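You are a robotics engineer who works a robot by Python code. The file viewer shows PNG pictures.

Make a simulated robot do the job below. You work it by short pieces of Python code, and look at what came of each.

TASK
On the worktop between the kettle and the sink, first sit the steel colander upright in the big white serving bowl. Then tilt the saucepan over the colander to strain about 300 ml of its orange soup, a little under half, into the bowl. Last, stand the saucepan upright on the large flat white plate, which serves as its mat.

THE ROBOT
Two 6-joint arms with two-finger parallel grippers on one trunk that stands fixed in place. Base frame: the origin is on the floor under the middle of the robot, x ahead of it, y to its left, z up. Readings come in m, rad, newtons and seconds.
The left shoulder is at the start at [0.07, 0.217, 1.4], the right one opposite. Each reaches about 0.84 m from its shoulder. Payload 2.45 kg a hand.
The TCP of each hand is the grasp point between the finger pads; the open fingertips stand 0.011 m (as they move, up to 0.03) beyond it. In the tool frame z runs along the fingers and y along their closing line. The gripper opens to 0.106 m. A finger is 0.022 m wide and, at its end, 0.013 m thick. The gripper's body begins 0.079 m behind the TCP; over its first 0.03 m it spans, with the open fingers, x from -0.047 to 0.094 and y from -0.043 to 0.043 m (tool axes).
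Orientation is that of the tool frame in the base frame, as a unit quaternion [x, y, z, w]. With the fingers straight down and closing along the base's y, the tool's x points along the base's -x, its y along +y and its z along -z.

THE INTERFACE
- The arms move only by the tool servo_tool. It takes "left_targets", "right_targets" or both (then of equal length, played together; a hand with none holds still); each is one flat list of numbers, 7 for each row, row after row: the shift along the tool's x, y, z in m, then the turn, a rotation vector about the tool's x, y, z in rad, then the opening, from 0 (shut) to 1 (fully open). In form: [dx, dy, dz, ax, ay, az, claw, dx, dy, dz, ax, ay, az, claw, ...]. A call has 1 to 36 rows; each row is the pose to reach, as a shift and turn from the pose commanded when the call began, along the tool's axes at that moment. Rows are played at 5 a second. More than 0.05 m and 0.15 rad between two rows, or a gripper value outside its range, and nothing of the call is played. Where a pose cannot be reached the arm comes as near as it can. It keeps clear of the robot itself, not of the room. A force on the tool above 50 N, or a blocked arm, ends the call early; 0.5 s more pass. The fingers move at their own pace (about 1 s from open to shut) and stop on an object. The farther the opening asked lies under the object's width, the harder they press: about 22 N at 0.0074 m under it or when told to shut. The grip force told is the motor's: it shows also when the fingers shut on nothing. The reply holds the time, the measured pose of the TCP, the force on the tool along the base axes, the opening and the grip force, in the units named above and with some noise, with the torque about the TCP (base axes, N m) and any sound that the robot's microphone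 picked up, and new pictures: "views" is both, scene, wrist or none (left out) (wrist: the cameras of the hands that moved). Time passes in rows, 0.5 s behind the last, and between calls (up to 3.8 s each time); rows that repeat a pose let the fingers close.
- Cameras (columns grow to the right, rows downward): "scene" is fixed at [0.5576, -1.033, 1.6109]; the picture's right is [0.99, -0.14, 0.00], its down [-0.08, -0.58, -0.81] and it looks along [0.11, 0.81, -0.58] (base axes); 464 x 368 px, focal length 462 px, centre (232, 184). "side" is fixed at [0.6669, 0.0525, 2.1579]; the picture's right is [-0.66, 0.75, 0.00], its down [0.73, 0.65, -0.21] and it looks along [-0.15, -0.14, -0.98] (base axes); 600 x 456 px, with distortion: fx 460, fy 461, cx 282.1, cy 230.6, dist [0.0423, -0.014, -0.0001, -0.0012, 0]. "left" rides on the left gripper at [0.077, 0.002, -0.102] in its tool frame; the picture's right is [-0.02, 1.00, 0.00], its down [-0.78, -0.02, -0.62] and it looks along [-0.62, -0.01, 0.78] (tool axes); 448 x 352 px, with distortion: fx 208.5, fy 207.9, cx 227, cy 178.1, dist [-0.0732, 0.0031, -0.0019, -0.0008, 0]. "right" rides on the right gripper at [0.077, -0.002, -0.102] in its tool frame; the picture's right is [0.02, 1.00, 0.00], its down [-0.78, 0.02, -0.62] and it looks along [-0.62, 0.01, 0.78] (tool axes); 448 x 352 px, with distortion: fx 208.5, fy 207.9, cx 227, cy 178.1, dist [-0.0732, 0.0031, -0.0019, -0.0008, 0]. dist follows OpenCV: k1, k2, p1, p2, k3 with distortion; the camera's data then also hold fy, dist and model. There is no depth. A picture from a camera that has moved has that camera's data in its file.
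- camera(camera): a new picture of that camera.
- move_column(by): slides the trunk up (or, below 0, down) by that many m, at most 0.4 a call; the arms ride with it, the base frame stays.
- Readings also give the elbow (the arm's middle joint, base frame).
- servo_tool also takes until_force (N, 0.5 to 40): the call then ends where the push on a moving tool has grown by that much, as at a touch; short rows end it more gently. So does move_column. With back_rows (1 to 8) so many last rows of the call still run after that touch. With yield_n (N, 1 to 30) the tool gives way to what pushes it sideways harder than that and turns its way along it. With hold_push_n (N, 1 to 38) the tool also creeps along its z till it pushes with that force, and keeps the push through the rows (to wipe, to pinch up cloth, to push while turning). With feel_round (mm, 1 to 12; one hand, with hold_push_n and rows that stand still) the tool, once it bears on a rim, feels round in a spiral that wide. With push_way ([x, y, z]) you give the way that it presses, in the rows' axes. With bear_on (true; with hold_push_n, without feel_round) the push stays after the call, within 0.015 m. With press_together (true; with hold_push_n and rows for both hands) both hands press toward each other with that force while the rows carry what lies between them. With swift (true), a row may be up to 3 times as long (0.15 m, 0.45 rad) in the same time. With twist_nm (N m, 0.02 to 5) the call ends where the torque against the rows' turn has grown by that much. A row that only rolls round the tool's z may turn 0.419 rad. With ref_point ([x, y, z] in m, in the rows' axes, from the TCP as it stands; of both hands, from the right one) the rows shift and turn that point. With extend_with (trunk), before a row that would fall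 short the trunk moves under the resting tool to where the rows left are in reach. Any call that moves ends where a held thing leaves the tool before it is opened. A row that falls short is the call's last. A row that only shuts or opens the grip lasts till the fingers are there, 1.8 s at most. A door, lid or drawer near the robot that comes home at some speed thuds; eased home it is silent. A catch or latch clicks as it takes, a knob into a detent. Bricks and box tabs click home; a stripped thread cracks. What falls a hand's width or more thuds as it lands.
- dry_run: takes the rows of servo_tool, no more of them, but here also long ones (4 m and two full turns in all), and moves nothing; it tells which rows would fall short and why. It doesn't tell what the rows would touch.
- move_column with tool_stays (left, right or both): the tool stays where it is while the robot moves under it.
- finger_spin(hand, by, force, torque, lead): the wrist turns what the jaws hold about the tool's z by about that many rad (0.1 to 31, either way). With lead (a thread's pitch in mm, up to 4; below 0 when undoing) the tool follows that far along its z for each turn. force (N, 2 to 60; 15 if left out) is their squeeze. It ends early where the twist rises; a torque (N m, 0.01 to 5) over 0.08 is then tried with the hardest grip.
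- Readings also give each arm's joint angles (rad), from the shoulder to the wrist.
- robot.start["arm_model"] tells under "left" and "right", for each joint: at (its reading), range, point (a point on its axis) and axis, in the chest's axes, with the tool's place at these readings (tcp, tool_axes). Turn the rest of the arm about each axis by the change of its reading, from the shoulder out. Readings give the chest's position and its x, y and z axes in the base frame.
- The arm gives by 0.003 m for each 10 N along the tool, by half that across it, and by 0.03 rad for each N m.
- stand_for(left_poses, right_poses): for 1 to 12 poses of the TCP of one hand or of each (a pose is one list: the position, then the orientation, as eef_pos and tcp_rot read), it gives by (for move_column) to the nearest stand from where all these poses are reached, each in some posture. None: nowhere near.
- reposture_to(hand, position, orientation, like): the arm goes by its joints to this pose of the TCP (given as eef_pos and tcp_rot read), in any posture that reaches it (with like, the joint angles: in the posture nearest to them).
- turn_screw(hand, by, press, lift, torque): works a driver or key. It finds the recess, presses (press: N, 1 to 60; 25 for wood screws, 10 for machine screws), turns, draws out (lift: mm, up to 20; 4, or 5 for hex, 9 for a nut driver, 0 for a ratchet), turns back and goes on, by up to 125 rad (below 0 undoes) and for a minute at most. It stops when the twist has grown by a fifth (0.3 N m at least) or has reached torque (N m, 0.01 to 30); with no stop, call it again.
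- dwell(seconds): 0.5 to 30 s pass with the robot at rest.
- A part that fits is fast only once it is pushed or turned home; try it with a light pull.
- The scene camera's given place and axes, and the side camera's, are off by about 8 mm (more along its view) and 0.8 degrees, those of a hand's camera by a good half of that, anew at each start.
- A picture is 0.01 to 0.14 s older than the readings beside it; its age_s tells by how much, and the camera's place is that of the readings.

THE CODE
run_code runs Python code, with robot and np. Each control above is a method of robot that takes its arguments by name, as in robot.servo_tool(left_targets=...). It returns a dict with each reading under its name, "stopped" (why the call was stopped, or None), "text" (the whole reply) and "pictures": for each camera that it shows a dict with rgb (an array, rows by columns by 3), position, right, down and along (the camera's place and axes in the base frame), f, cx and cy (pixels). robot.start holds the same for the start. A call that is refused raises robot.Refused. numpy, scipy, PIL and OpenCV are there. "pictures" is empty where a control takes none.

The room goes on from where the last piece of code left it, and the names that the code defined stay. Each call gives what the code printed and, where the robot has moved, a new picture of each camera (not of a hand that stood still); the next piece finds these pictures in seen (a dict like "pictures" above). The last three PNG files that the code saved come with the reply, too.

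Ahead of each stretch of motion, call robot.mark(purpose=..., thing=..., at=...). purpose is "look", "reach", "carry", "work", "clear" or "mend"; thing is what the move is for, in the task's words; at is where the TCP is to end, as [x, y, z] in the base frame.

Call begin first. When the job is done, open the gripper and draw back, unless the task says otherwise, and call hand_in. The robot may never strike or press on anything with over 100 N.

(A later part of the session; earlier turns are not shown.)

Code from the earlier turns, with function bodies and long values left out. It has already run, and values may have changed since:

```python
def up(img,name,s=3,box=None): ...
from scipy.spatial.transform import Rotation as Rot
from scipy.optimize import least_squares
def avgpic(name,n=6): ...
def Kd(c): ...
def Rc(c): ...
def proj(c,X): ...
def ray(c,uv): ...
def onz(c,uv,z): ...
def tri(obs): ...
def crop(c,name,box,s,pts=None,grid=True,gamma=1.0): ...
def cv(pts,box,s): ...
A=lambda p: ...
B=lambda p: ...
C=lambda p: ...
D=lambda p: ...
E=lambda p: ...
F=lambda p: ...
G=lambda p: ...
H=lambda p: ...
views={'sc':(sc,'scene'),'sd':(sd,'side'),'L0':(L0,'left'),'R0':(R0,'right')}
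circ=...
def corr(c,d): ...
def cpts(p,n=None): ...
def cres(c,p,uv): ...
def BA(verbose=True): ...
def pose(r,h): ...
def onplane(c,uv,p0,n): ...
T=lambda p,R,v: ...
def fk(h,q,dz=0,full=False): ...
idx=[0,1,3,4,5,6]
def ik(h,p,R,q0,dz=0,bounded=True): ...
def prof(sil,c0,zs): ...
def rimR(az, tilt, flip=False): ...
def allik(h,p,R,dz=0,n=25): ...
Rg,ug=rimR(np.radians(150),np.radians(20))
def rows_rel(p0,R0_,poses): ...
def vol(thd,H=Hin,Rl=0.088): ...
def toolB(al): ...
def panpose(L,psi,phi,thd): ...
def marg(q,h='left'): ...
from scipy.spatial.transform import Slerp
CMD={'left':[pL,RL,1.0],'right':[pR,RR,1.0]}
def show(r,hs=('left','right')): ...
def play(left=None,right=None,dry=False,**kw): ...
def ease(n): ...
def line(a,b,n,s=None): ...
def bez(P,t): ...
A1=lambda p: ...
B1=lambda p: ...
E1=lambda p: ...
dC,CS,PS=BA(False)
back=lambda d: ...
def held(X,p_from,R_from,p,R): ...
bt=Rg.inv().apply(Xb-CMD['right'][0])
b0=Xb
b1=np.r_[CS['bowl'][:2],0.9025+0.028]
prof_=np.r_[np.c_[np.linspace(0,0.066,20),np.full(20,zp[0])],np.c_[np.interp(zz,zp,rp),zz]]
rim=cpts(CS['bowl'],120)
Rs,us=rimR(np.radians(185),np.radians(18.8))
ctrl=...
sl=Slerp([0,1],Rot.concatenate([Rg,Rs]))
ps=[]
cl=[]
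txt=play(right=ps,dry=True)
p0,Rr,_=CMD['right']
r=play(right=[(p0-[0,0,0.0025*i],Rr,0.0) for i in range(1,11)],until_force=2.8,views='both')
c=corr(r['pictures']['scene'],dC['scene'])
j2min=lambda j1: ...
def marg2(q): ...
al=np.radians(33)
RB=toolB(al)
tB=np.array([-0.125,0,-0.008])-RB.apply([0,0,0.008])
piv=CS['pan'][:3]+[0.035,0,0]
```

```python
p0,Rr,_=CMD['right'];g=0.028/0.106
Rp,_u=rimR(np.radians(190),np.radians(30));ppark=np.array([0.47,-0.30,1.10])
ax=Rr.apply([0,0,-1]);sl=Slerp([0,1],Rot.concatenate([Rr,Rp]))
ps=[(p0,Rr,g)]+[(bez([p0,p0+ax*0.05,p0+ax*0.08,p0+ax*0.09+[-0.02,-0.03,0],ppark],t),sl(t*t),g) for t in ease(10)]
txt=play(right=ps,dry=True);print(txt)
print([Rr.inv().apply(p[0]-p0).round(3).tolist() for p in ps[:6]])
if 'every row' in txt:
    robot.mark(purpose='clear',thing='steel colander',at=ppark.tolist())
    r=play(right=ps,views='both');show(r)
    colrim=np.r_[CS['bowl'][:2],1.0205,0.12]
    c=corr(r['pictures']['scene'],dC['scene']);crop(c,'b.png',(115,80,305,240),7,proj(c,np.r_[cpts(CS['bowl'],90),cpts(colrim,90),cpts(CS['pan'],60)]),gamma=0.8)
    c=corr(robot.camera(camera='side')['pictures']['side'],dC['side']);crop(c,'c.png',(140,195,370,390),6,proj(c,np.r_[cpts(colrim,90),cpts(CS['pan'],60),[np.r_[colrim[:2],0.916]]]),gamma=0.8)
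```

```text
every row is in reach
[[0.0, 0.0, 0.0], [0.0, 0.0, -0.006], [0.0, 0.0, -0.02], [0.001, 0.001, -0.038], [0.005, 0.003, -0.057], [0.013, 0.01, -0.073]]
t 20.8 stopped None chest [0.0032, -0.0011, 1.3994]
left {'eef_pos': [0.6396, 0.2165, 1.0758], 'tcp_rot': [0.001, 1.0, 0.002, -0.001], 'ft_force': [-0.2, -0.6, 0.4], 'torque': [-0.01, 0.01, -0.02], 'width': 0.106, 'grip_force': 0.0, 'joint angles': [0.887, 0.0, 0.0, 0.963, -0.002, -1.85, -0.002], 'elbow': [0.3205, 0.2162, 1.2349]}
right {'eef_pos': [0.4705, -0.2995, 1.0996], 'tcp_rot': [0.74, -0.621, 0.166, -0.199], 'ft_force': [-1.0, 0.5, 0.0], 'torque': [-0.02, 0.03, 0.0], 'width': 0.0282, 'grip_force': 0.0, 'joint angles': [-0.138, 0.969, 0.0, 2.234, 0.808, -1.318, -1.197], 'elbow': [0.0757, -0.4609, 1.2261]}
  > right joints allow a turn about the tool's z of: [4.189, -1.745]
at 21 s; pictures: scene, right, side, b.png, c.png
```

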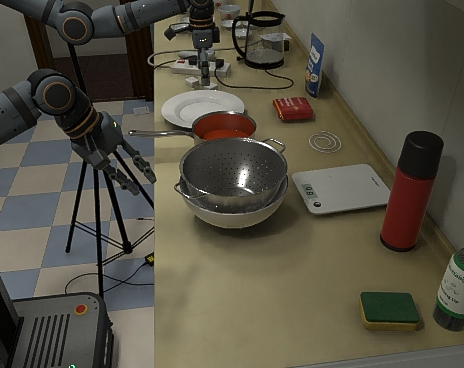

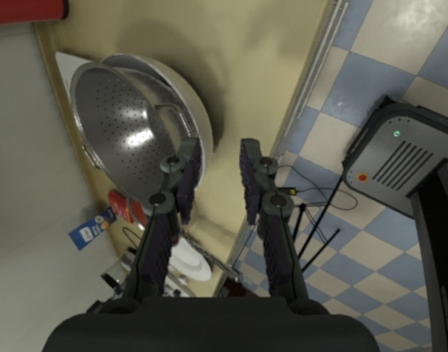

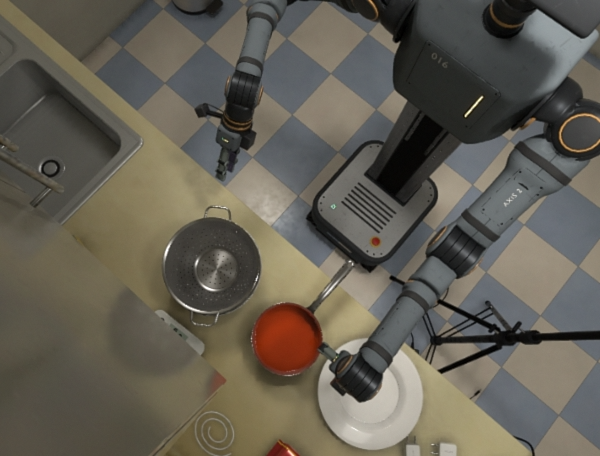

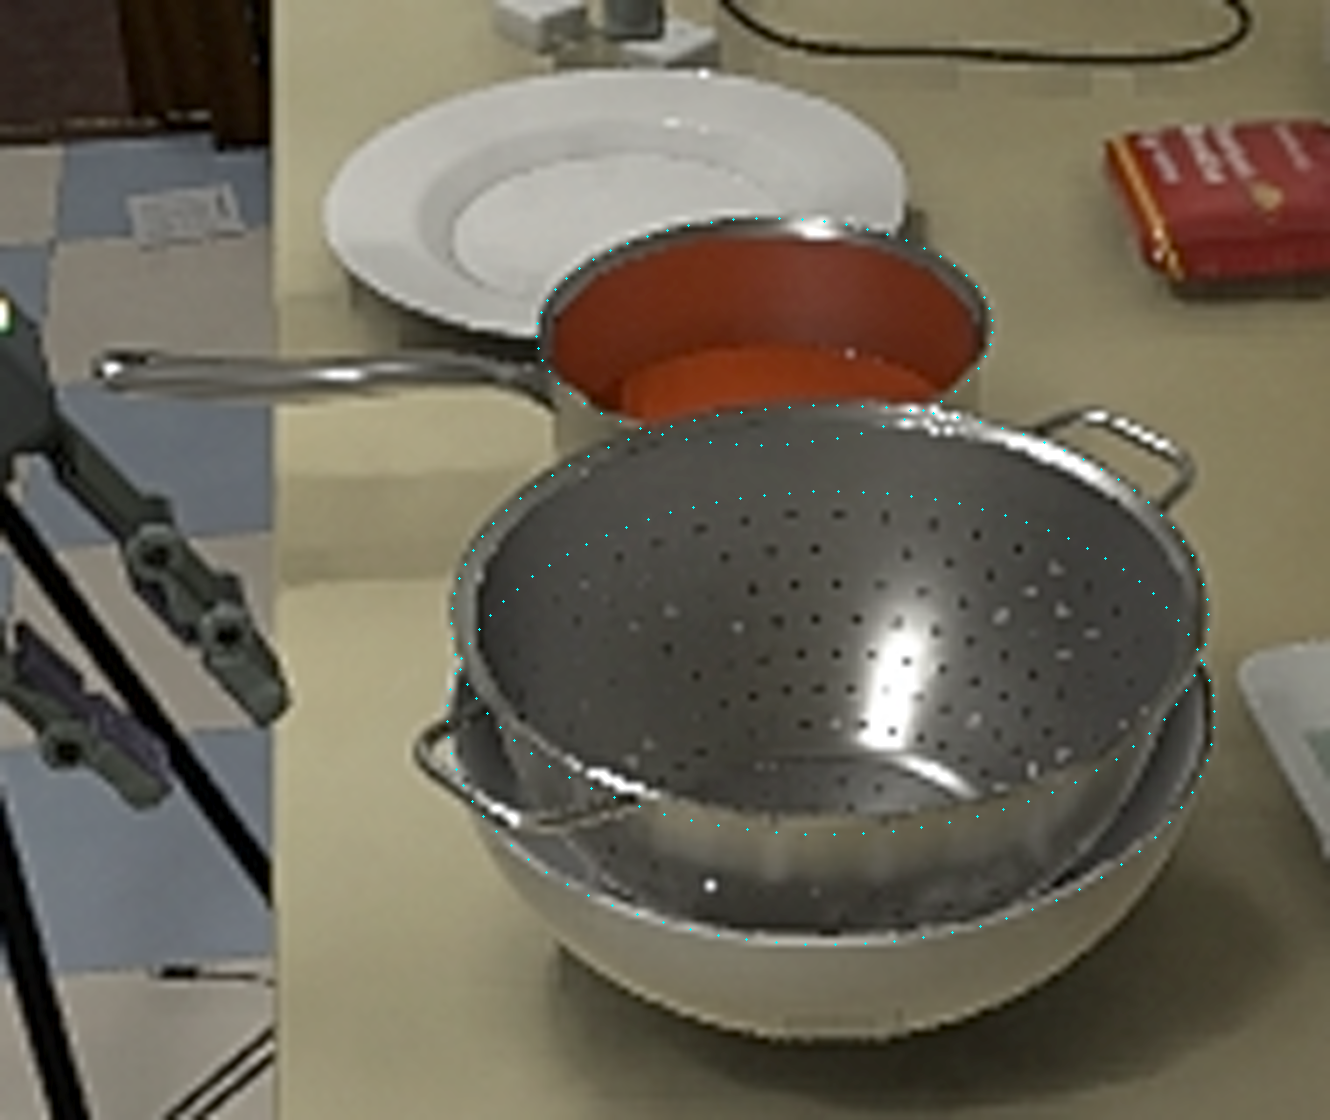

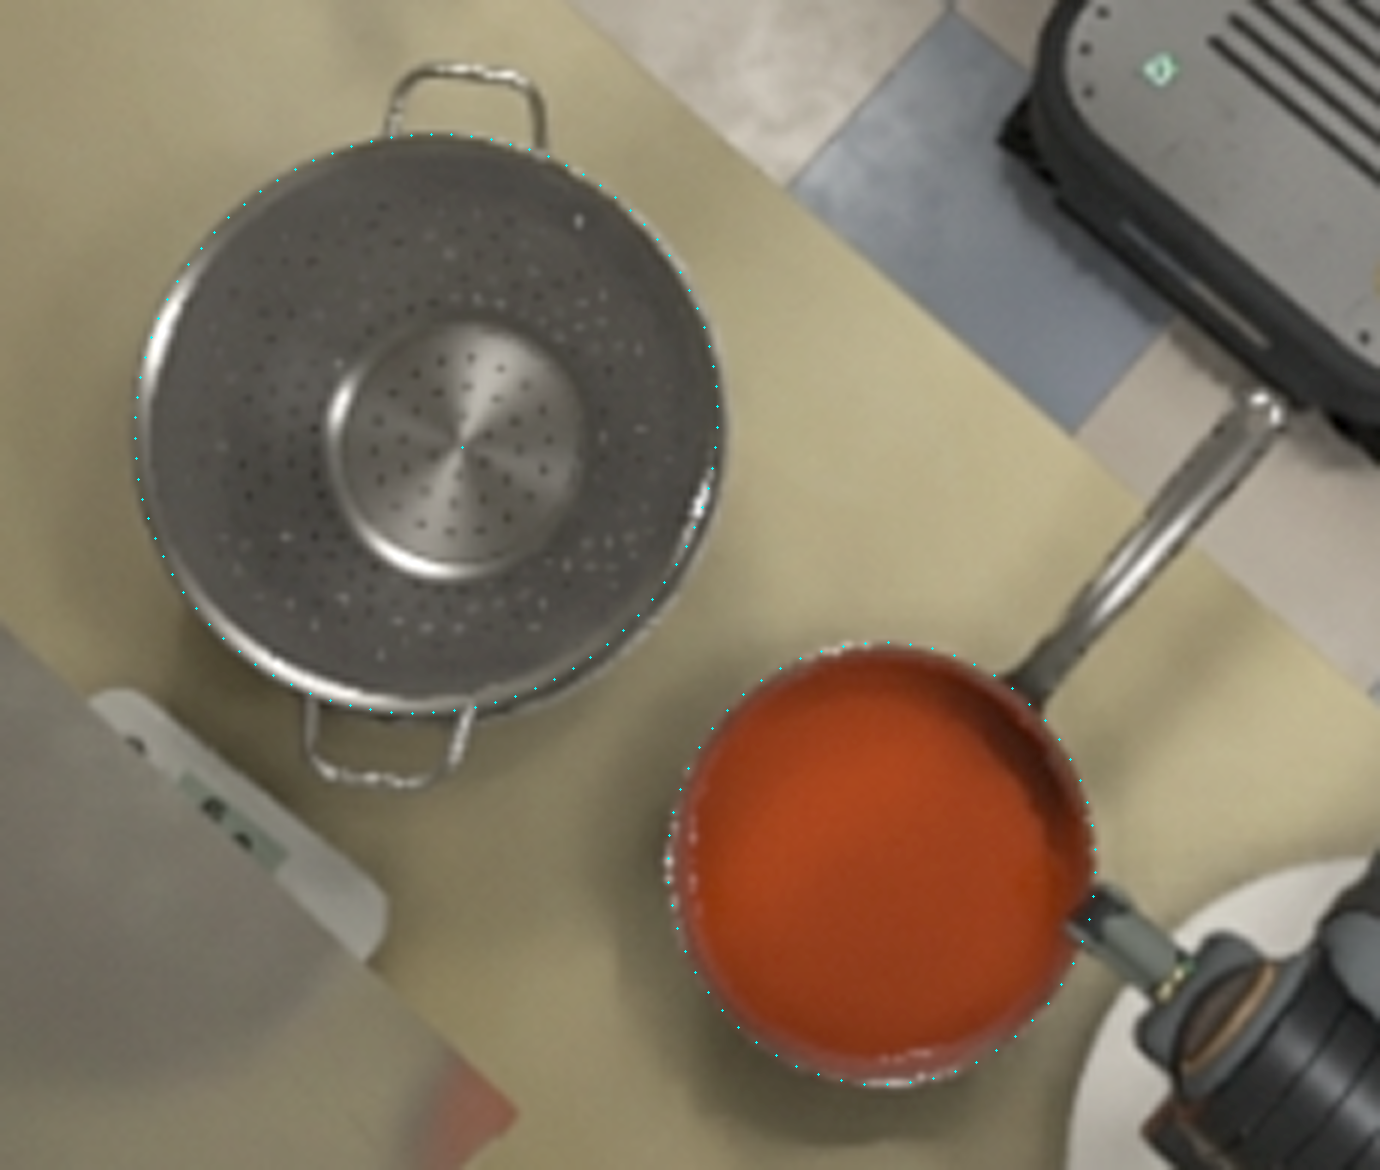

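```python
colrim=np.r_[CS['bowl'][:2],1.023,0.12]
rimP=np.r_[cpts(colrim,180)]
for a in (36.5,216.5):
    u=np.array([np.cos(np.radians(a)),np.sin(np.radians(a)),0]);v=np.array([-u[1],u[0],0])
    rimP=np.r_[rimP,[colrim[:3]+u*rr+v*w for rr in (0.13,0.15) for w in np.linspace(-0.033,0.033,7)]]
def clear(p,R):
    X=R.inv().apply(rimP-p);dr=np.hypot(X[:,0],X[:,1])-0.087;dzz=np.maximum(X[:,2],-0.092-X[:,2])
    return np.where((dr<0)&(dzz<0),np.maximum(dr,dzz),np.hypot(np.maximum(dr,0),np.maximum(dzz,0))).min()
def lipz(thd,e,cl=0.018,psi=-85):
    a=np.radians(psi)
    for zl in np.arange(1.16,1.0,-0.001):
        if clear(*panpose(np.r_[colrim[:2]-e*np.array([np.cos(a),np.sin(a)]),zl],a,0,thd))<cl: return round(zl,3)
    return 1.0
for e in (0,0.015,0.03,0.045,0.06,0.09): print(e,[float(lipz(t,e)) for t in (0,10,20,30,35,40,45,50)])
Rz=lambda d:Rot.from_rotvec([0,0,np.radians(d)])
RB35=toolB(np.radians(35))
def gpose(padc,yaw,RBx=RB35): R=Rz(yaw)*RBx; return np.array(padc)-R.apply([0,0,0.008]),R
PSI0=-17
pc0=piv+Rz(PSI0).apply([-0.035,0,0]);padF=pc0+Rz(PSI0).apply([-0.125,0,-0.008]);print(pc0,padF)
pE,RE=gpose([0.553,0.098,0.9665],-25);pF,RF=gpose(padF,PSI0);pP,RP=gpose([0.53,0.112,1.025],-25)
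qL=np.array(r['left_joint angles']);qP,_=ik('left',pP,RP,[-0.2,-0.15,0,1.7,0.3,-0.5,2.6]);print(qP)
way=[(*fk('left',qL+(qP-qL)*s),1) for s in (0.25,0.5,0.75)]+[(pP,RP,1),(pE,RE,1),(pF,RF,1)]
for w in way: print(w[0],w[1].apply([0,0,1]).round(2))
print(play(left=way,dry=True))
def tcp_of(p,R): return p+R.apply(tB),R*RB,0.0
for e in (0.015,0.03,0.045):
  for psi in (-76,-80,-84,-88):
    a=np.radians(psi);Lxy=colrim[:2]-e*np.array([np.cos(a),np.sin(a)])
    w2=[tcp_of(pc0+[0,0,0.08],Rz(-35)),tcp_of(np.array([0.665,0.02,1.15]),Rz(-60))]+[tcp_of(*panpose(np.r_[Lxy,lipz(t,e,psi=psi)],a,0,t)) for t in (20,30,35,40,44,46,48,50,52)]
    print(e,psi,play(left=way+w2,dry=True)[:170])
```

```text
0 [1.132, 1.119, 1.108, 1.096, 1.091, 1.085, 1.08, 1.074]
0.015 [1.132, 1.121, 1.111, 1.102, 1.097, 1.092, 1.087, 1.082]
0.03 [1.132, 1.123, 1.115, 1.107, 1.103, 1.099, 1.095, 1.091]
0.045 [1.132, 1.125, 1.118, 1.112, 1.108, 1.105, 1.102, 1.098]
0.06 [1.132, 1.126, 1.121, 1.116, 1.114, 1.11, 1.103, 1.094]
0.09 [1.132, 1.13, 1.126, 1.106, 1.093, 1.083, 1.075, 1.069]
[0.6818 0.0887 0.9745] [0.5623 0.1252 0.9665]
[-0.1967 -0.1398  0.      2.0122  0.3515 -0.9734  2.5464]
[0.631  0.1752 1.0219] [ 0.21 -0.12 -0.97]
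[0.6059 0.1392 0.9943] [ 0.4  -0.24 -0.88]
[0.5687 0.117  0.9976] [ 0.58 -0.33 -0.75]
[0.5241 0.1148 1.0296] [ 0.74 -0.35 -0.57]
[0.5471 0.1008 0.9711] [ 0.74 -0.35 -0.57]
[0.556  0.1272 0.971 ] [ 0.78 -0.24 -0.57]
every row is in reach
0.015 -76 left hand would fall short: row 16, 17 (row 16: the arm would meet the robot's body; short by 0.007 m and 0.035 rad; the last pose is in reach with the trunk moved by -0.
0.015 -80 every row is in reach
0.015 -84 left hand would fall short: row 17 (row 17: the arm is stretched; short by 0.004 m and 0.017 rad; the last pose is in reach with the trunk moved by 0.05 m; with extend_wi
0.015 -88 left hand would fall short: row 15, 16, 17 (row 15: the arm is stretched; short by 0.005 m and 0.017 rad; no clear posture reaches the last pose from here; with extend_wi
0.03 -76 left hand would fall short: row 11, 12, 13, 14, 15, 16, 17 (row 11: joint 5 at its end (1 is at the shoulder); short by 0.009 m and 0.052 rad; another posture of the arm 
0.03 -80 every row is in reach
0.03 -84 every row is in reach
0.03 -88 left hand would fall short: row 16, 17 (row 16: the arm is stretched; short by 0.006 m and 0.035 rad; no clear posture reaches the last pose from here; it does with the t
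0.045 -76 left hand would fall short: row 10, 11, 12, 13, 14, 15, 16, 17 (row 10: joint 5 at its end (1 is at the shoulder); short by 0.005 m and 0.035 rad; no clear posture reache
0.045 -80 left hand would fall short: row 11, 12, 13, 14, 15, 16, 17 (row 11: joint 5 at its end (1 is at the shoulder); short by 0.009 m and 0.052 rad; another posture of the arm 
0.045 -84 every row is in reach
0.045 -88 left hand would fall short: row 17 (row 17: the arm is stretched; short by 0.006 m and 0.035 rad; the last pose is in reach with the trunk moved by 0.05 m; with extend_wi
at 21 s; pictures: scene, side
```

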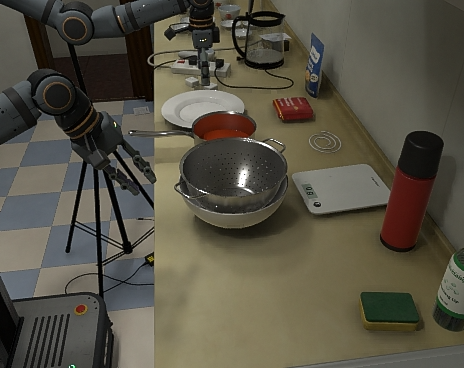

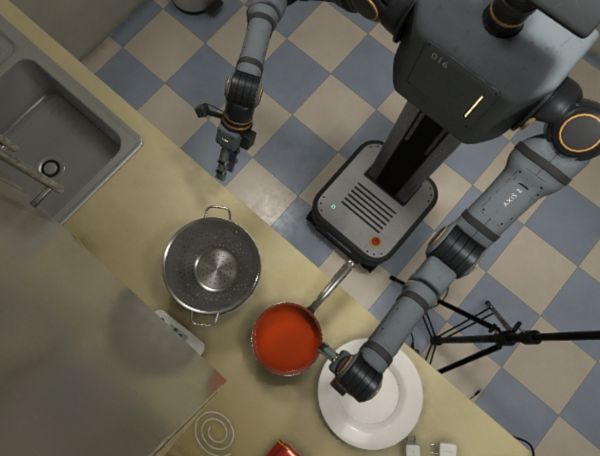

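```python
def trap(n,fa=0.25):
    t=(np.arange(n*20)+0.5)/(n*20);v=np.minimum(1,np.minimum(t,1-t)/fa);v=0.5-0.5*np.cos(np.pi*v);s=np.cumsum(v)/v.sum();return s[19::20]
p0=CMD['left'][0];R0c=CMD['left'][1]
Rf0=fk('left',qL)[1];dR=R0c*Rf0.inv()
ps=[]
for s in trap(26,0.22):
    R=Rot.from_rotvec(dR.as_rotvec()*(1-s))*fk('left',qL+(qP-qL)*s)[1]
    ps.append((bez([p0,[0.60,0.20,1.075],[0.535,0.145,1.06],pP],s),R,1.0))
ps[-1]=(pP,RP,1.0)
fing=np.array([[x,y*sg,z] for x in(-0.013,0.013) for sg in(-1,1) for y,z in((0.053,0.011),(0.066,0.011),(0.075,-0.02),(0.075,-0.05))]+[[-0.047,0,-0.088],[0.094,0,-0.1]])
def dpan(X):
    dr=np.hypot(X[:,0]-0.68,X[:,1]-0.0785)-0.089;d1=np.hypot(np.maximum(dr,0),np.maximum(X[:,2]-0.975,0))
    d2=np.linalg.norm(X-np.c_[np.clip(X[:,0],0.42,0.59),np.full(len(X),0.077),np.full(len(X),0.972)],axis=1)-0.012
    return min(d1.min(),d2.min())
cl=[dpan(p+R.apply(fing)) for p,R,g in ps];print(np.round(cl,3))
print(max((a[1].inv()*b[1]).magnitude() for a,b in zip(ps,ps[1:])))
txt=play(left=ps,dry=True);print(txt)
if min(cl)>0.02 and 'every row' in txt:
    robot.mark(purpose='reach',thing='saucepan',at=pF.tolist())
    r=play(left=ps,views='both');show(r,['left'])
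    L1=avgpic('left',4);c=corr(L1,dC['left'])
    hl=np.array([[0.59,0.078,0.954],[0.571,0.078,0.9625],[0.552,0.0775,0.966],[0.528,0.0775,0.9655],[0.497,0.077,0.966],[0.459,0.077,0.970],[0.43,0.076,0.976]])
    crop(c,'a.png',(0,0,448,352),3,proj(c,np.r_[cpts(CS['pan'],90),hl]),gamma=0.8)
```

```text
[0.09  0.09  0.09  0.091 0.092 0.093 0.095 0.097 0.099 0.101 0.102 0.103 0.097 0.083 0.069 0.057 0.047 0.041 0.032 0.025 0.024 0.027 0.028 0.029 0.03  0.03 ]
0.14992136920853447
every row is in reach
t 27.1 stopped None chest [0.0026, -0.0026, 1.399]
left {'eef_pos': [0.5235, 0.1166, 1.0295], 'tcp_rot': [0.865, -0.194, 0.451, 0.098], 'ft_force': [-0.7, -0.4, -0.3], 'torque': [0.03, 0.02, 0.0], 'width': 0.106, 'grip_force': 0.0, 'joint angles': [-0.199, -0.133, 0.0, 2.025, 0.354, -0.979, 2.546], 'elbow': [0.0416, 0.1764, 1.1]}
  > left joints allow a turn about the tool's z of: [5.411, -0.349]
at 27 s; pictures: scene, left, side, a.png
```

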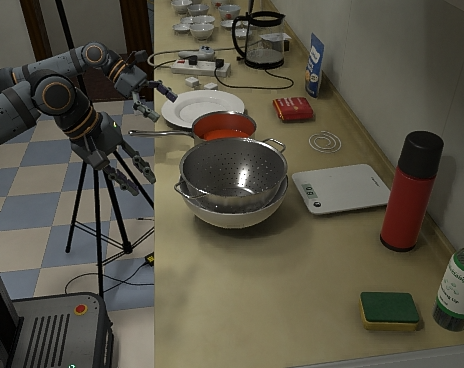

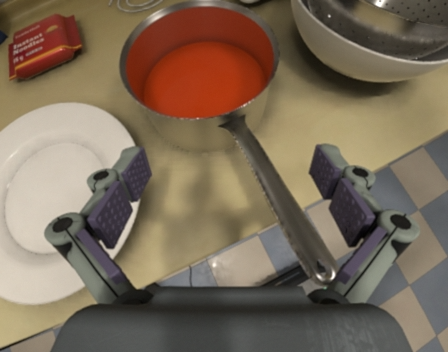

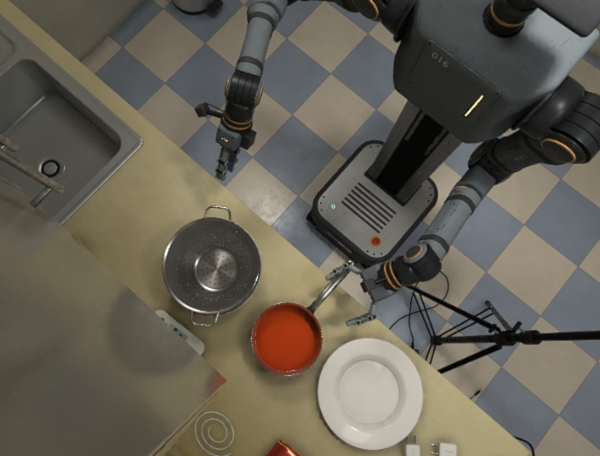

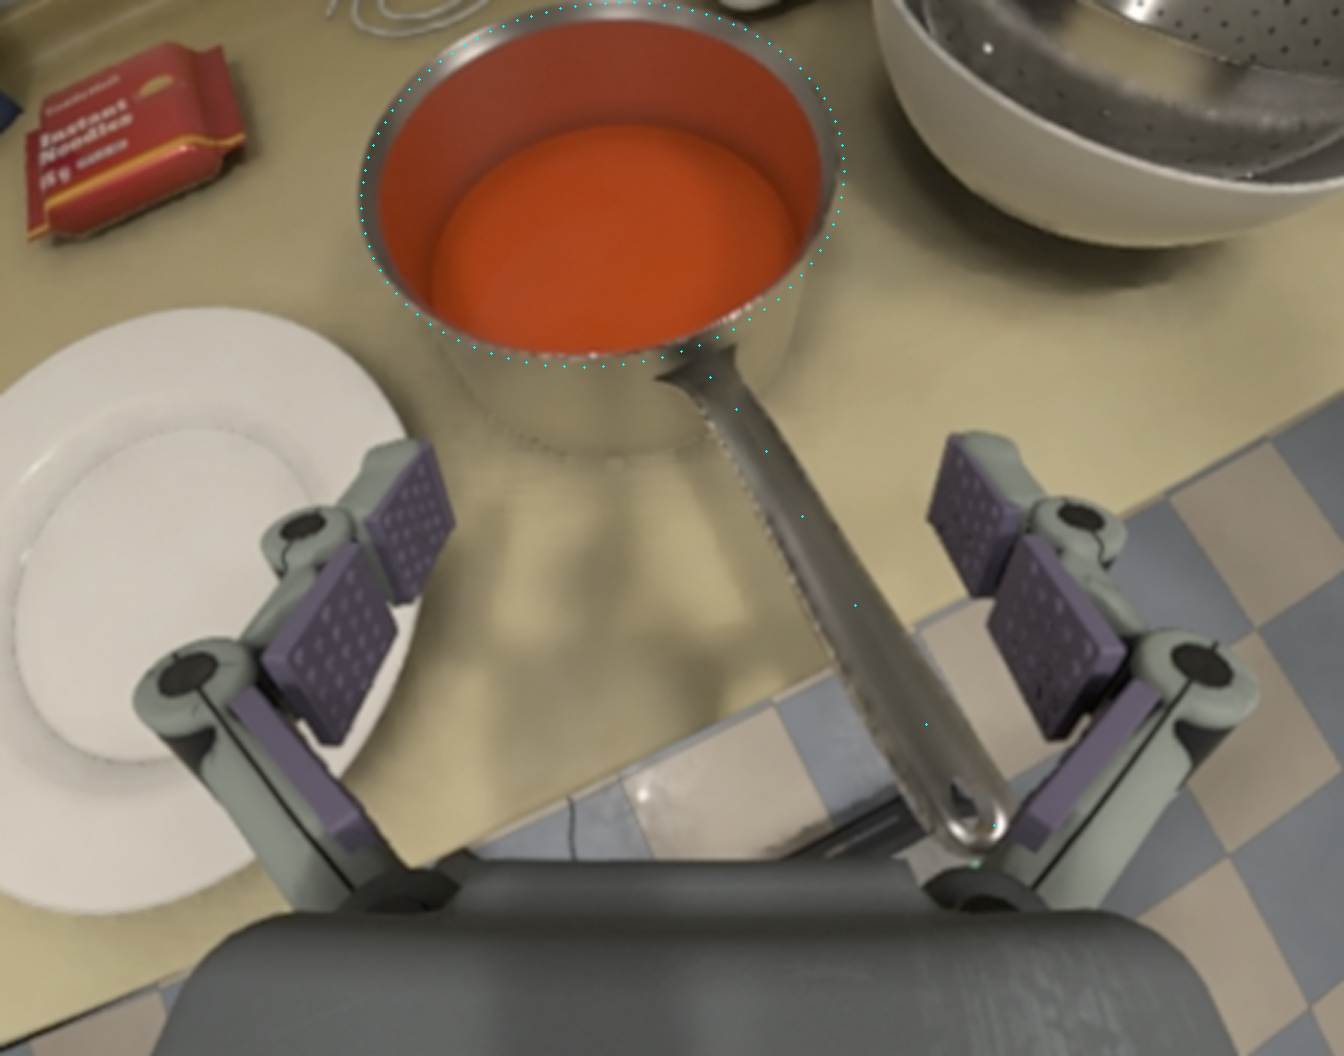

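```python
views['L1']=(L1,'left')
circ['pan']['obs']['L1']=G([(359,195),(378,130),(430,68),(510,20),(620,0),(720,14),(795,65),(835,135),(838,185),(815,248),(760,300),(690,340),(590,360),(500,351),(430,320),(378,262)])
circ['soup']['obs']['L1']=G([(431,290),(440,235),(480,178),(550,138),(630,125),(710,140),(770,180),(798,235)])
circ['plate']['obs']['L1']=G([(5,395),(100,330),(210,307),(310,330),(380,390),(405,430),(418,630),(385,715),(348,775),(280,840),(200,892),(100,912),(10,895)])
circ['plate_in']['obs']['L1']=G([(17,610),(40,530),(110,455),(205,430),(280,460),(315,505),(30,685),(75,742),(140,762)])
circ['panbot']=dict(x0=[0.68,0.079,0.886,0.085],obs={'L1':G([(445,360),(480,405),(540,442),(615,457),(680,448),(760,402),(792,340)]),'L0':F([(660,297),(790,315),(905,370),(1005,475),(1058,580),(1068,700),(1040,810)])})
dC,CS,PS=BA(True)
V={k:corr(c,dC[n]) for k,(c,n) in views.items()}
# handle centre line from silhouette midlines
def mid(c,a,b,f): 
    Xa,Xb=f(c,a),f(c,b);return Xa,Xb
xs=np.array([0.575,0.565,0.555,0.54,0.52,0.50,0.48,0.46,0.445,0.435])
def itp(X,k): o=np.argsort(X[:,0]);return np.interp(xs,X[o,0],X[o,k])
zc=np.full(len(xs),0.968)
for it in range(4):
    res={}
    for nm,c,a,b in [('L1',V['L1'],G([(690,395),(715,435),(760,515),(810,615),(860,715),(905,795),(935,835)]),G([(742,378),(775,425),(830,515),(900,620),(960,715),(1000,775),(1015,810)])),
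        ('sd',V['sd'],B([(785,513),(812,490),(840,455),(880,405),(920,352),(960,305),(995,275)]),B([(822,545),(832,515),(860,482),(905,437),(950,385),(990,340),(1025,295)]))]:
        ya=np.array([itp(onz(c,a,z),1)[i] for i,z in enumerate(zc)]);yb=np.array([itp(onz(c,b,z),1)[i] for i,z in enumerate(zc)])
        res[nm]=((ya+yb)/2,np.abs(ya-yb))
    yc=res['L1'][0]
    zt=np.array([itp(onplane(V['sc'],A([(540,365),(490,358),(440,352),(380,355),(300,358),(200,357),(120,352)]),[0,y,0],np.array([0,1,0])),2)[i] for i,y in enumerate(yc)])
    zb=np.array([itp(onplane(V['sc'],A([(550,408),(500,387),(440,385),(380,396),(300,402),(200,398),(120,388)]),[0,y,0],np.array([0,1,0])),2)[i] for i,y in enumerate(yc)])
    zc=(zt+zb)/2
print(xs);print('y',res['L1'][0],res['sd'][0]);print('w',res['L1'][1],res['sd'][1]);print('z',zc,'ext',zt-zb)
```

```text
bowl sc 0.21 0.54
  bowl sd -0.01 0.39
  bowl R0 -0.32 0.27
  bowl R1 -0.06 0.45
  pan sc 0.06 0.39
  pan sd 0.02 0.23
  pan L0 -0.42 0.72
  pan L1 0.45 0.47
  soup sc 0.26 0.72
  soup L0 -0.17 0.47
  soup L1 0.09 0.34
  plate sc -0.01 0.33
  plate sd 0.12 0.43
  plate L0 -0.03 0.83
  plate L1 -0.06 0.58
  plate_in sc -0.15 0.17
  plate_in sd -0.05 0.29
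  plate_in L0 0.09 0.77
  plate_in L1 0.02 0.93
  col sc -0.37 0.65
  col sd 0.04 0.25
  col R0 0.31 0.46
  bowl_in sc 0.25 0.23
  bowl_in sd -0.15 0.22
  bowl_in R0 -0.12 0.35
  bowl_in R1 -0.04 0.32
  col2 sc -0.05 0.55
  col2 sd 0.13 0.25
  col2 R1 -0.1 0.63
  panbot L1 -0.44 1.05
  panbot L0 0.24 0.65
  colc sc [-0.2068  0.0485]
  colc sd [ 0.0864 -0.3286]
  btn sc [-0.5036  0.5417]
  btn L0 [-0.2858  0.2689]
  btn sd [-0.9725  0.845 ]
  btn R1 [0.9544 0.2339]
  htip sc [-0.223  -0.0168]
  htip sd [-0.1408  0.168 ]
  spin sc [-0.1054  1.3801]
  spin sd [ 0.5114 -0.6268]
  spin L0 [0.5937 1.536 ]
  drain sd [0.1499 0.0584]
  drain R0 [-0.1519  0.1173]
  ch1 sc [0.4982 0.0072]
  ch1 sd [ 0.5594 -0.5713]
  ch2 sc [-0.1152  0.1243]
  ch2 sd [0.155  0.1339]
  ch2 R0 [-0.1177  0.3121]
  colc2 sc [0.0315 0.0111]
  colc2 sd [-0.0261 -0.0401]
  colc2 R1 [0.0316 0.0223]
  known sc [-0.1356  0.3567]
  known sc [ 1.5167 -0.3252]
  known L0 [-1.093  -1.7049]
  known L0 [-0.5896 -0.1541]
  known L0 [-0.6551 -1.9707]
  known L0 [0.1521 0.0686]
  known R0 [ 0.2656 -0.9445]
  known R0 [ 0.1711 -0.0024]
  known R0 [-0.2332 -1.3124]
  known R0 [-0.0158  0.3202]
scene [-0.      0.0033  0.0118 -0.0171 -0.0068  0.005 ]
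side [ 0.0001 -0.0002  0.0018 -0.0035 -0.0015  0.0025]
left [-0.0018  0.0019  0.0048  0.0004 -0.006  -0.0035]
right [ 0.0034 -0.0017  0.0021  0.0068  0.0098  0.004 ]
bowl [ 0.6714 -0.1807  0.9823  0.1243] [0.0006 0.0007 0.0009 0.0003]
pan [0.6814 0.0786 0.9742 0.0888] [0.0005 0.0003 0.0009 0.0003]
soup [0.6823 0.079  0.9162 0.0847] [0.0007 0.0004 0.0012 0.0006]
plate [0.6418 0.3289 0.9068 0.1348] [0.0007 0.0006 0.0012 0.0005]
plate_in [0.6415 0.329  0.8888 0.0779] [0.0007 0.0007 0.0014 0.0004]
col [ 0.6852 -0.5011  1.0077  0.1199] [0.0008 0.0006 0.0011 0.0003]
bowl_in [ 0.6714 -0.1811  0.8978  0.0602] [0.0007 0.0007 0.0012 0.0005]
col2 [ 0.627 -0.427  1.007  0.12 ] [0.0006 0.0005 0.0009 0.0003]
panbot [0.6813 0.0798 0.8926 0.0863] [0.0014 0.0009 0.0031 0.0008]
colc [ 0.6854 -0.501   0.902 ]
btn [ 0.8681 -0.2017  0.9026]
htip [0.4233 0.0762 0.9781]
spin [0.9797 0.0949 0.8843]
drain [ 0.787  -0.8526  0.7104]
ch1 [ 0.538  -0.5045  1.0051]
ch2 [ 0.8324 -0.4966  1.005 ]
colc2 [ 0.6272 -0.4277  0.9025]
[0.575 0.565 0.555 0.54  0.52  0.5   0.48  0.46  0.445 0.435]
y [0.0797 0.0796 0.0797 0.0794 0.0792 0.079  0.0793 0.0796 0.0797 0.0794] [0.0779 0.0779 0.0777 0.078  0.0785 0.078  0.0776 0.0777 0.0779 0.0784]
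w [0.0185 0.0186 0.0188 0.019  0.0201 0.0221 0.0237 0.0245 0.0248 0.0228] [0.0163 0.0161 0.0164 0.0179 0.0201 0.0214 0.0226 0.0231 0.0218 0.0197]
z [0.9613 0.9631 0.9648 0.9645 0.9643 0.9649 0.967  0.9693 0.9723 0.9744] ext [0.0128 0.0138 0.0148 0.0168 0.0187 0.0196 0.0189 0.0183 0.0171 0.0163]
at 27 s; pictures: none, as the robot has not moved
```

```python
piv=np.array([0.6815+0.028,0.079,0.9742])
pc0=piv+Rz(PSI0).apply([-0.028,0,0]);padF=pc0+Rz(PSI0).apply([-0.125,0,-0.0097]);print(pc0,padF)
pE,RE=gpose([0.554,0.097,0.9650],-25);pF,RF=gpose(padF,PSI0-0.5)
p0=CMD['left'][0]
ps=[(bez([p0,(p0+pE)/2+[0.006,-0.005,0.0],pE],t),RE,1.0) for t in ease(7)]
ps+=line((pE,RE,1.0),(pF,RF,0.027/0.106),12)
txt=play(left=ps,dry=True);print(txt)
if 'every row' in txt:
    robot.mark(purpose='reach',thing='saucepan',at=pF.tolist())
    r=play(left=ps,views='both');show(r,['left']);print(pF)
    hP=np.array([[0.575,0.079,0.9613],[0.555,0.079,0.9648],[0.52,0.079,0.9643],[0.5,0.079,0.9649],[0.48,0.079,0.967],[0.46,0.079,0.9693],[0.445,0.079,0.9723],[0.435,0.079,0.9744],[0.4233,0.078,0.978]])-[0.6815,0.079,0.9742]
    panM=np.r_[cpts([0,0,0,0.0889],72),hP]
    X=pc0+Rz(PSI0).apply(panM)
    c=corr(r['pictures']['left'],dC['left']);crop(c,'a.png',(0,0,448,352),3,proj(c,X),gamma=0.8)
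    c=corr(avgpic('scene',4),dC['scene']);crop(c,'b.png',(90,60,270,170),7,proj(c,X),gamma=0.7)
    c=corr(avgpic('side',4),dC['side']);crop(c,'c.png',(240,250,400,390),7,proj(c,X),gamma=0.8)
```

```text
[0.6827 0.0872 0.9742] [0.5632 0.1237 0.9645]
every row is in reach
t 31.1 stopped None chest [0.0039, -0.002, 1.3992]
left {'eef_pos': [0.5558, 0.1278, 0.9704], 'tcp_rot': [0.876, -0.135, 0.458, 0.07], 'ft_force': [-1.0, -2.3, 1.2], 'torque': [-0.03, 0.0, -0.02], 'width': 0.0271, 'grip_force': 1.1, 'joint angles': [-0.133, -0.131, 0.0, 1.77, 0.281, -0.74, 2.637], 'elbow': [0.0599, 0.1794, 1.1021]}
  > left joints allow a turn about the tool's z of: [5.585, -0.349]
[0.5569 0.1257 0.9691]
at 31 s; pictures: scene, left, side, a.png, b.png, c.png
```

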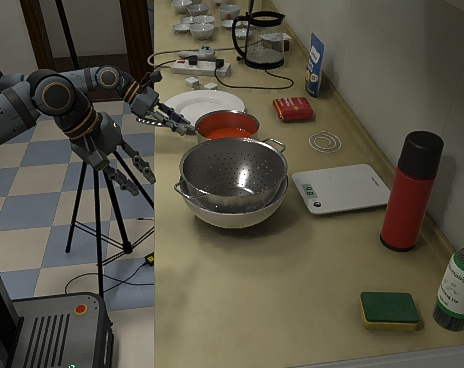

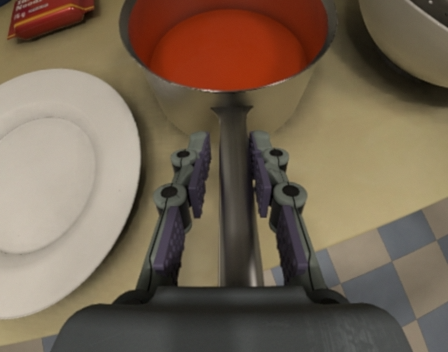

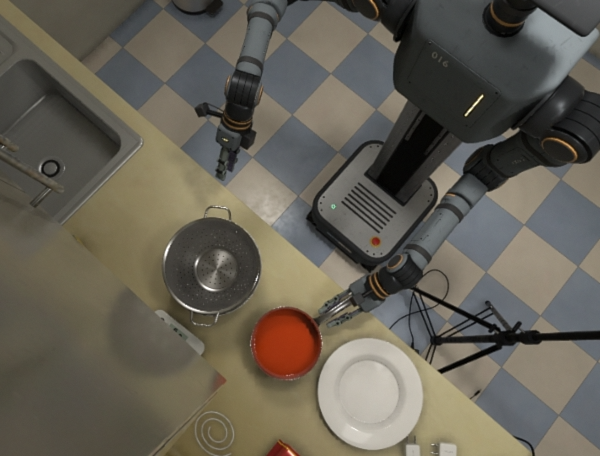

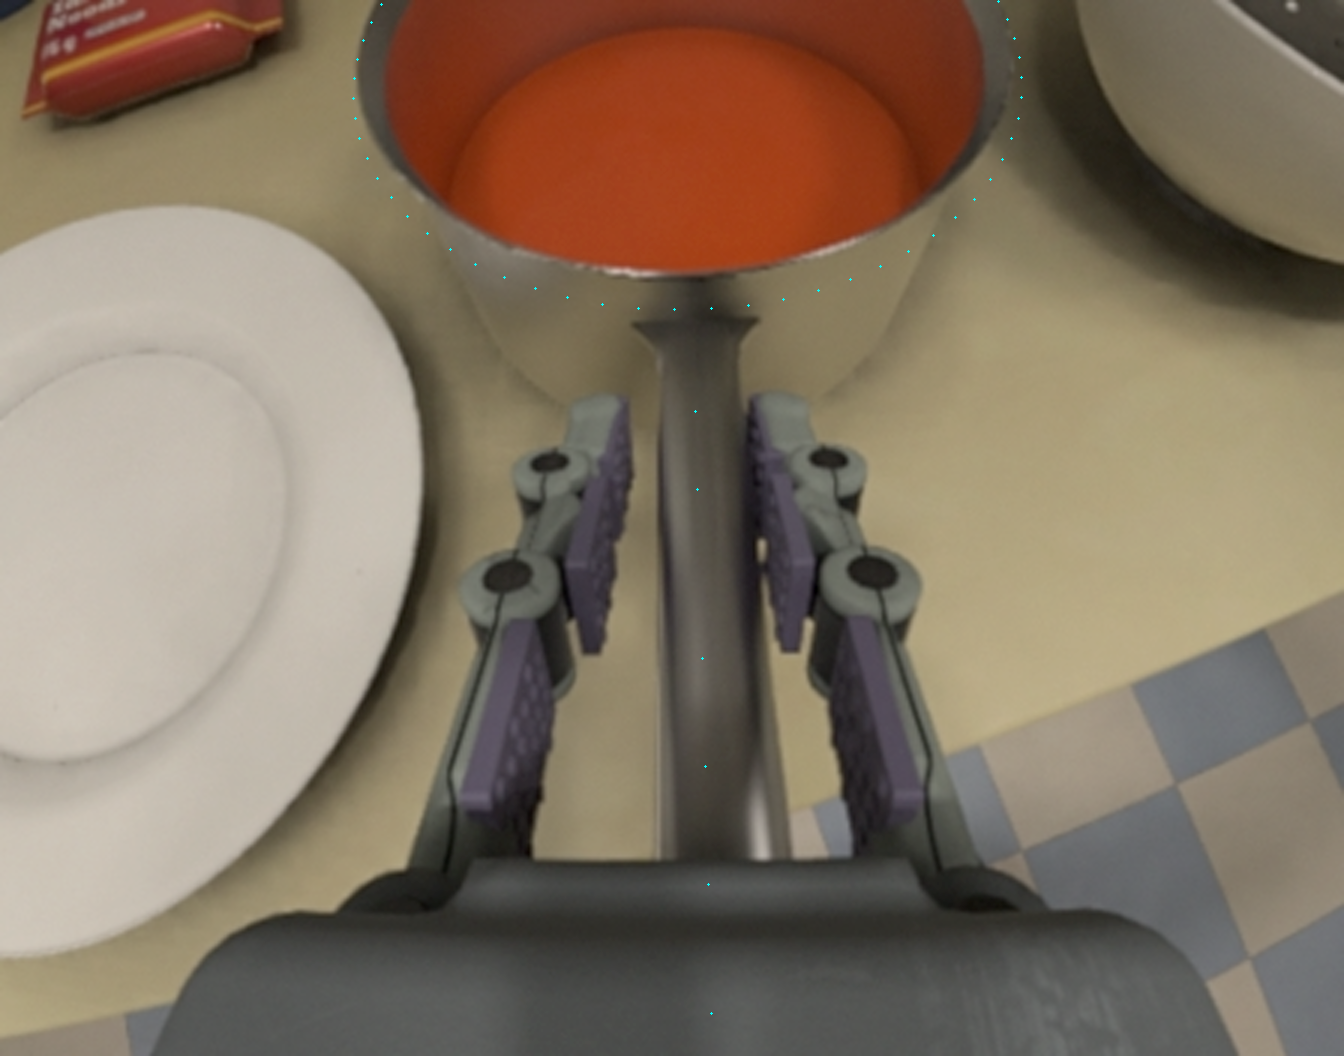

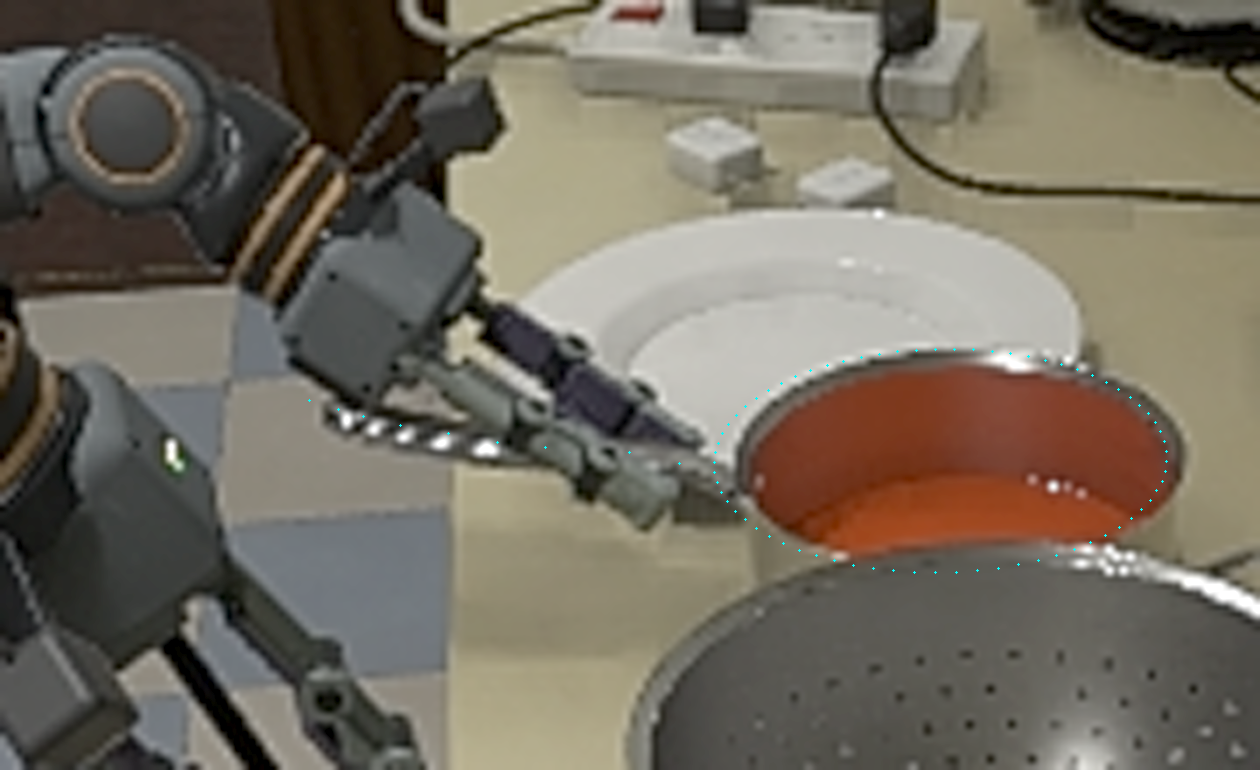

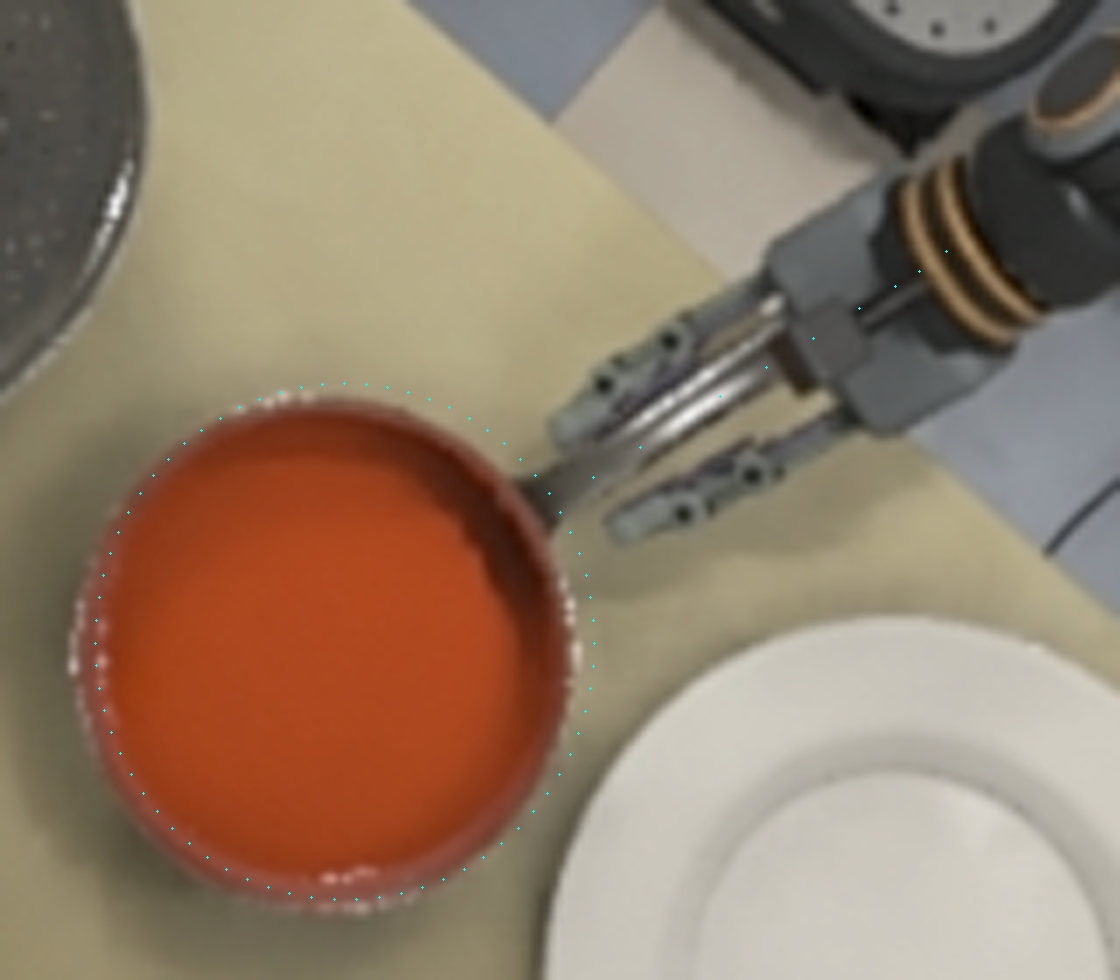

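```python
def fitrim(obs,p0,R0_,rad=0.0889,level=False):
    def f(x):
        p=p0+x[:3];R=Rot.from_rotvec([x[3],x[4],0])*R0_;out=[]
        for c,uv in obs:
            c2=dict(c);c2['position']=R.inv().apply(c['position']-p)
            for k in('right','down','along'):c2[k]=R.inv().apply(c[k])
            out.append(cres(c2,[0,0,0,rad],uv))
        if level: out.append(x[3:]*1e4)
        return np.concatenate(out)
    o=least_squares(f,np.zeros(5),x_scale=0.01)
    return p0+o.x[:3],Rot.from_rotvec([o.x[3],o.x[4],0])*R0_,o.fun.std()
cL=corr(r['pictures']['left'],dC['left']);cS=V['sc'];cD=V['sd']
obs=[(cL,G([(372,10),(357,70),(378,145),(430,203),(500,243),(590,271),(680,280),(780,268),(870,238),(945,190),(997,125),(1014,60),(1005,10)])),
 (cS,cv([(737,470),(765,415),(850,367),(970,349),(1080,368),(1160,412),(1186,460),(1160,515),(765,520)],(90,60),7)),
 (cD,cv([(71,660),(105,525),(190,435),(315,396),(440,425),(535,510),(580,640),(545,785),(460,872),(340,912),(200,875),(105,780)],(240,250),7))]
pp,Rp_,e=fitrim(obs,pc0,Rz(PSI0));print(pp,np.degrees((Rp_*Rz(-PSI0)).as_rotvec()),e)
pp,Rp_,e=fitrim(obs,pc0,Rz(PSI0),level=True);print(pp,e)
hh=np.r_[onz(cL,G((701,400)),0.963),onz(cL,G((711,620)),0.9643),onz(cL,G((723,850)),0.966)];print(hh)
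ps_=np.degrees(np.arctan2(pp[1]-hh[:,1],pp[0]-hh[:,0]));print(ps_)
pm,Rm=pose(r,'left');print('tool frame',Rm.inv().apply(hh-pm),Rm.inv().apply(pp-pm));print('meas-cmd',pm-CMD['left'][0],np.degrees((Rm*CMD['left'][1].inv()).as_rotvec()))
print('box corner',T(pm,Rm,[-0.047,0,-0.0875]))
```

```text
[0.691  0.0849 0.9742] [-0.1327 -0.2361  0.    ] 0.39757274138525034
[0.6908 0.0849 0.9741] 0.3930259683369755
[[0.5823 0.1165 0.963 ]
 [0.5348 0.1303 0.9643]
 [0.4944 0.1417 0.966 ]]
[-16.2062 -16.2292 -16.1347]
tool frame [[ 0.0103  0.0029  0.0277]
 [-0.0169  0.0039 -0.0136]
 [-0.0394  0.0052 -0.049 ]] [0.0839 0.0003 0.1142]
meas-cmd [-0.0011  0.0021  0.0013] [-0.0029 -0.2035  0.0086]
box corner [0.4617 0.1574 0.9818]
at 31 s; pictures: none, as the robot has not moved
```

```python
CMD['left']=[pm,Rm,CMD['left'][2]]
PSI1=-17.3
padG=pp+Rz(PSI1).apply([-0.126,0,-0.0097]);pG,RG=gpose(padG,PSI1,toolB(np.radians(34)))
ps=line(CMD['left'],(pG,RG,CMD['left'][2]),3)+[(pG,RG,0.0)]*2
txt=play(left=ps+[(pG+[0,0.012,0.03],Rz(-3)*RG,0)],dry=True);print(txt)
if 'every row' in txt:
    robot.mark(purpose='reach',thing='saucepan',at=pG.tolist())
    r=play(left=ps,views='both');show(r,['left']);print(pG)
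    rG=r
    if not r['stopped'] and 0.010<r['left_width']<0.026:
        robot.mark(purpose='carry',thing='saucepan',at=[0.645,0.01,1.22])
        ps=line(CMD['left'],(pG+[0,0.010,0.03],Rz(-3)*RG,0.0),7)
        r=play(left=ps+[ps[-1]]*5,views='both');show(r,['left'])
    pm,Rm=pose(r,'left');X=held(pp+Rz(PSI1).apply(panM),*pose(rG,'left'),pm,Rm)
    c=corr(r['pictures']['left'],dC['left']);crop(c,'a.png',(0,0,448,352),3,proj(c,X),gamma=0.8)
    c=corr(avgpic('scene',4),dC['scene']);crop(c,'b.png',(90,55,270,165),7,proj(c,X),gamma=0.7)
    c=corr(avgpic('side',4),dC['side']);crop(c,'c.png',(240,255,400,395),7,proj(c,X),gamma=0.8)
```

```text
every row is in reach
t 33.0 stopped None chest [0.0042, -0.0021, 1.3992]
left {'eef_pos': [0.5641, 0.1238, 0.9689], 'tcp_rot': [0.875, -0.13, 0.461, 0.072], 'ft_force': [-0.2, -1.7, 0.2], 'mean force': [-0.02, -1.99, 0.97], 'torque': [0.05, 0.19, -0.02], 'width': 0.0202, 'grip_force': 22.4, 'joint angles': [-0.108, -0.14, 0.0, 1.738, 0.272, -0.726, 2.644], 'elbow': [0.0663, 0.1761, 1.1039]}
  > left joints allow a turn about the tool's z of: [5.585, -0.349]
[0.5642 0.1243 0.9689]
t 36.3 stopped None chest [0.0038, -0.0007, 1.3995]
left {'eef_pos': [0.5629, 0.1338, 0.9987], 'tcp_rot': [0.871, -0.154, 0.459, 0.083], 'ft_force': [0.2, 0.7, -8.5], 'mean force': [-0.19, 0.06, -8.92], 'torque': [0.31, 0.66, 0.13], 'width': 0.0201, 'grip_force': 21.5, 'joint angles': [-0.101, -0.084, 0.0, 1.827, 0.337, -0.833, 2.634], 'elbow': [0.0708, 0.1938, 1.0994]}
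  > left joints allow a turn about the tool's z of: [5.585, -0.349]
at 36 s; pictures: scene, left, side, a.png, b.png, c.png
```

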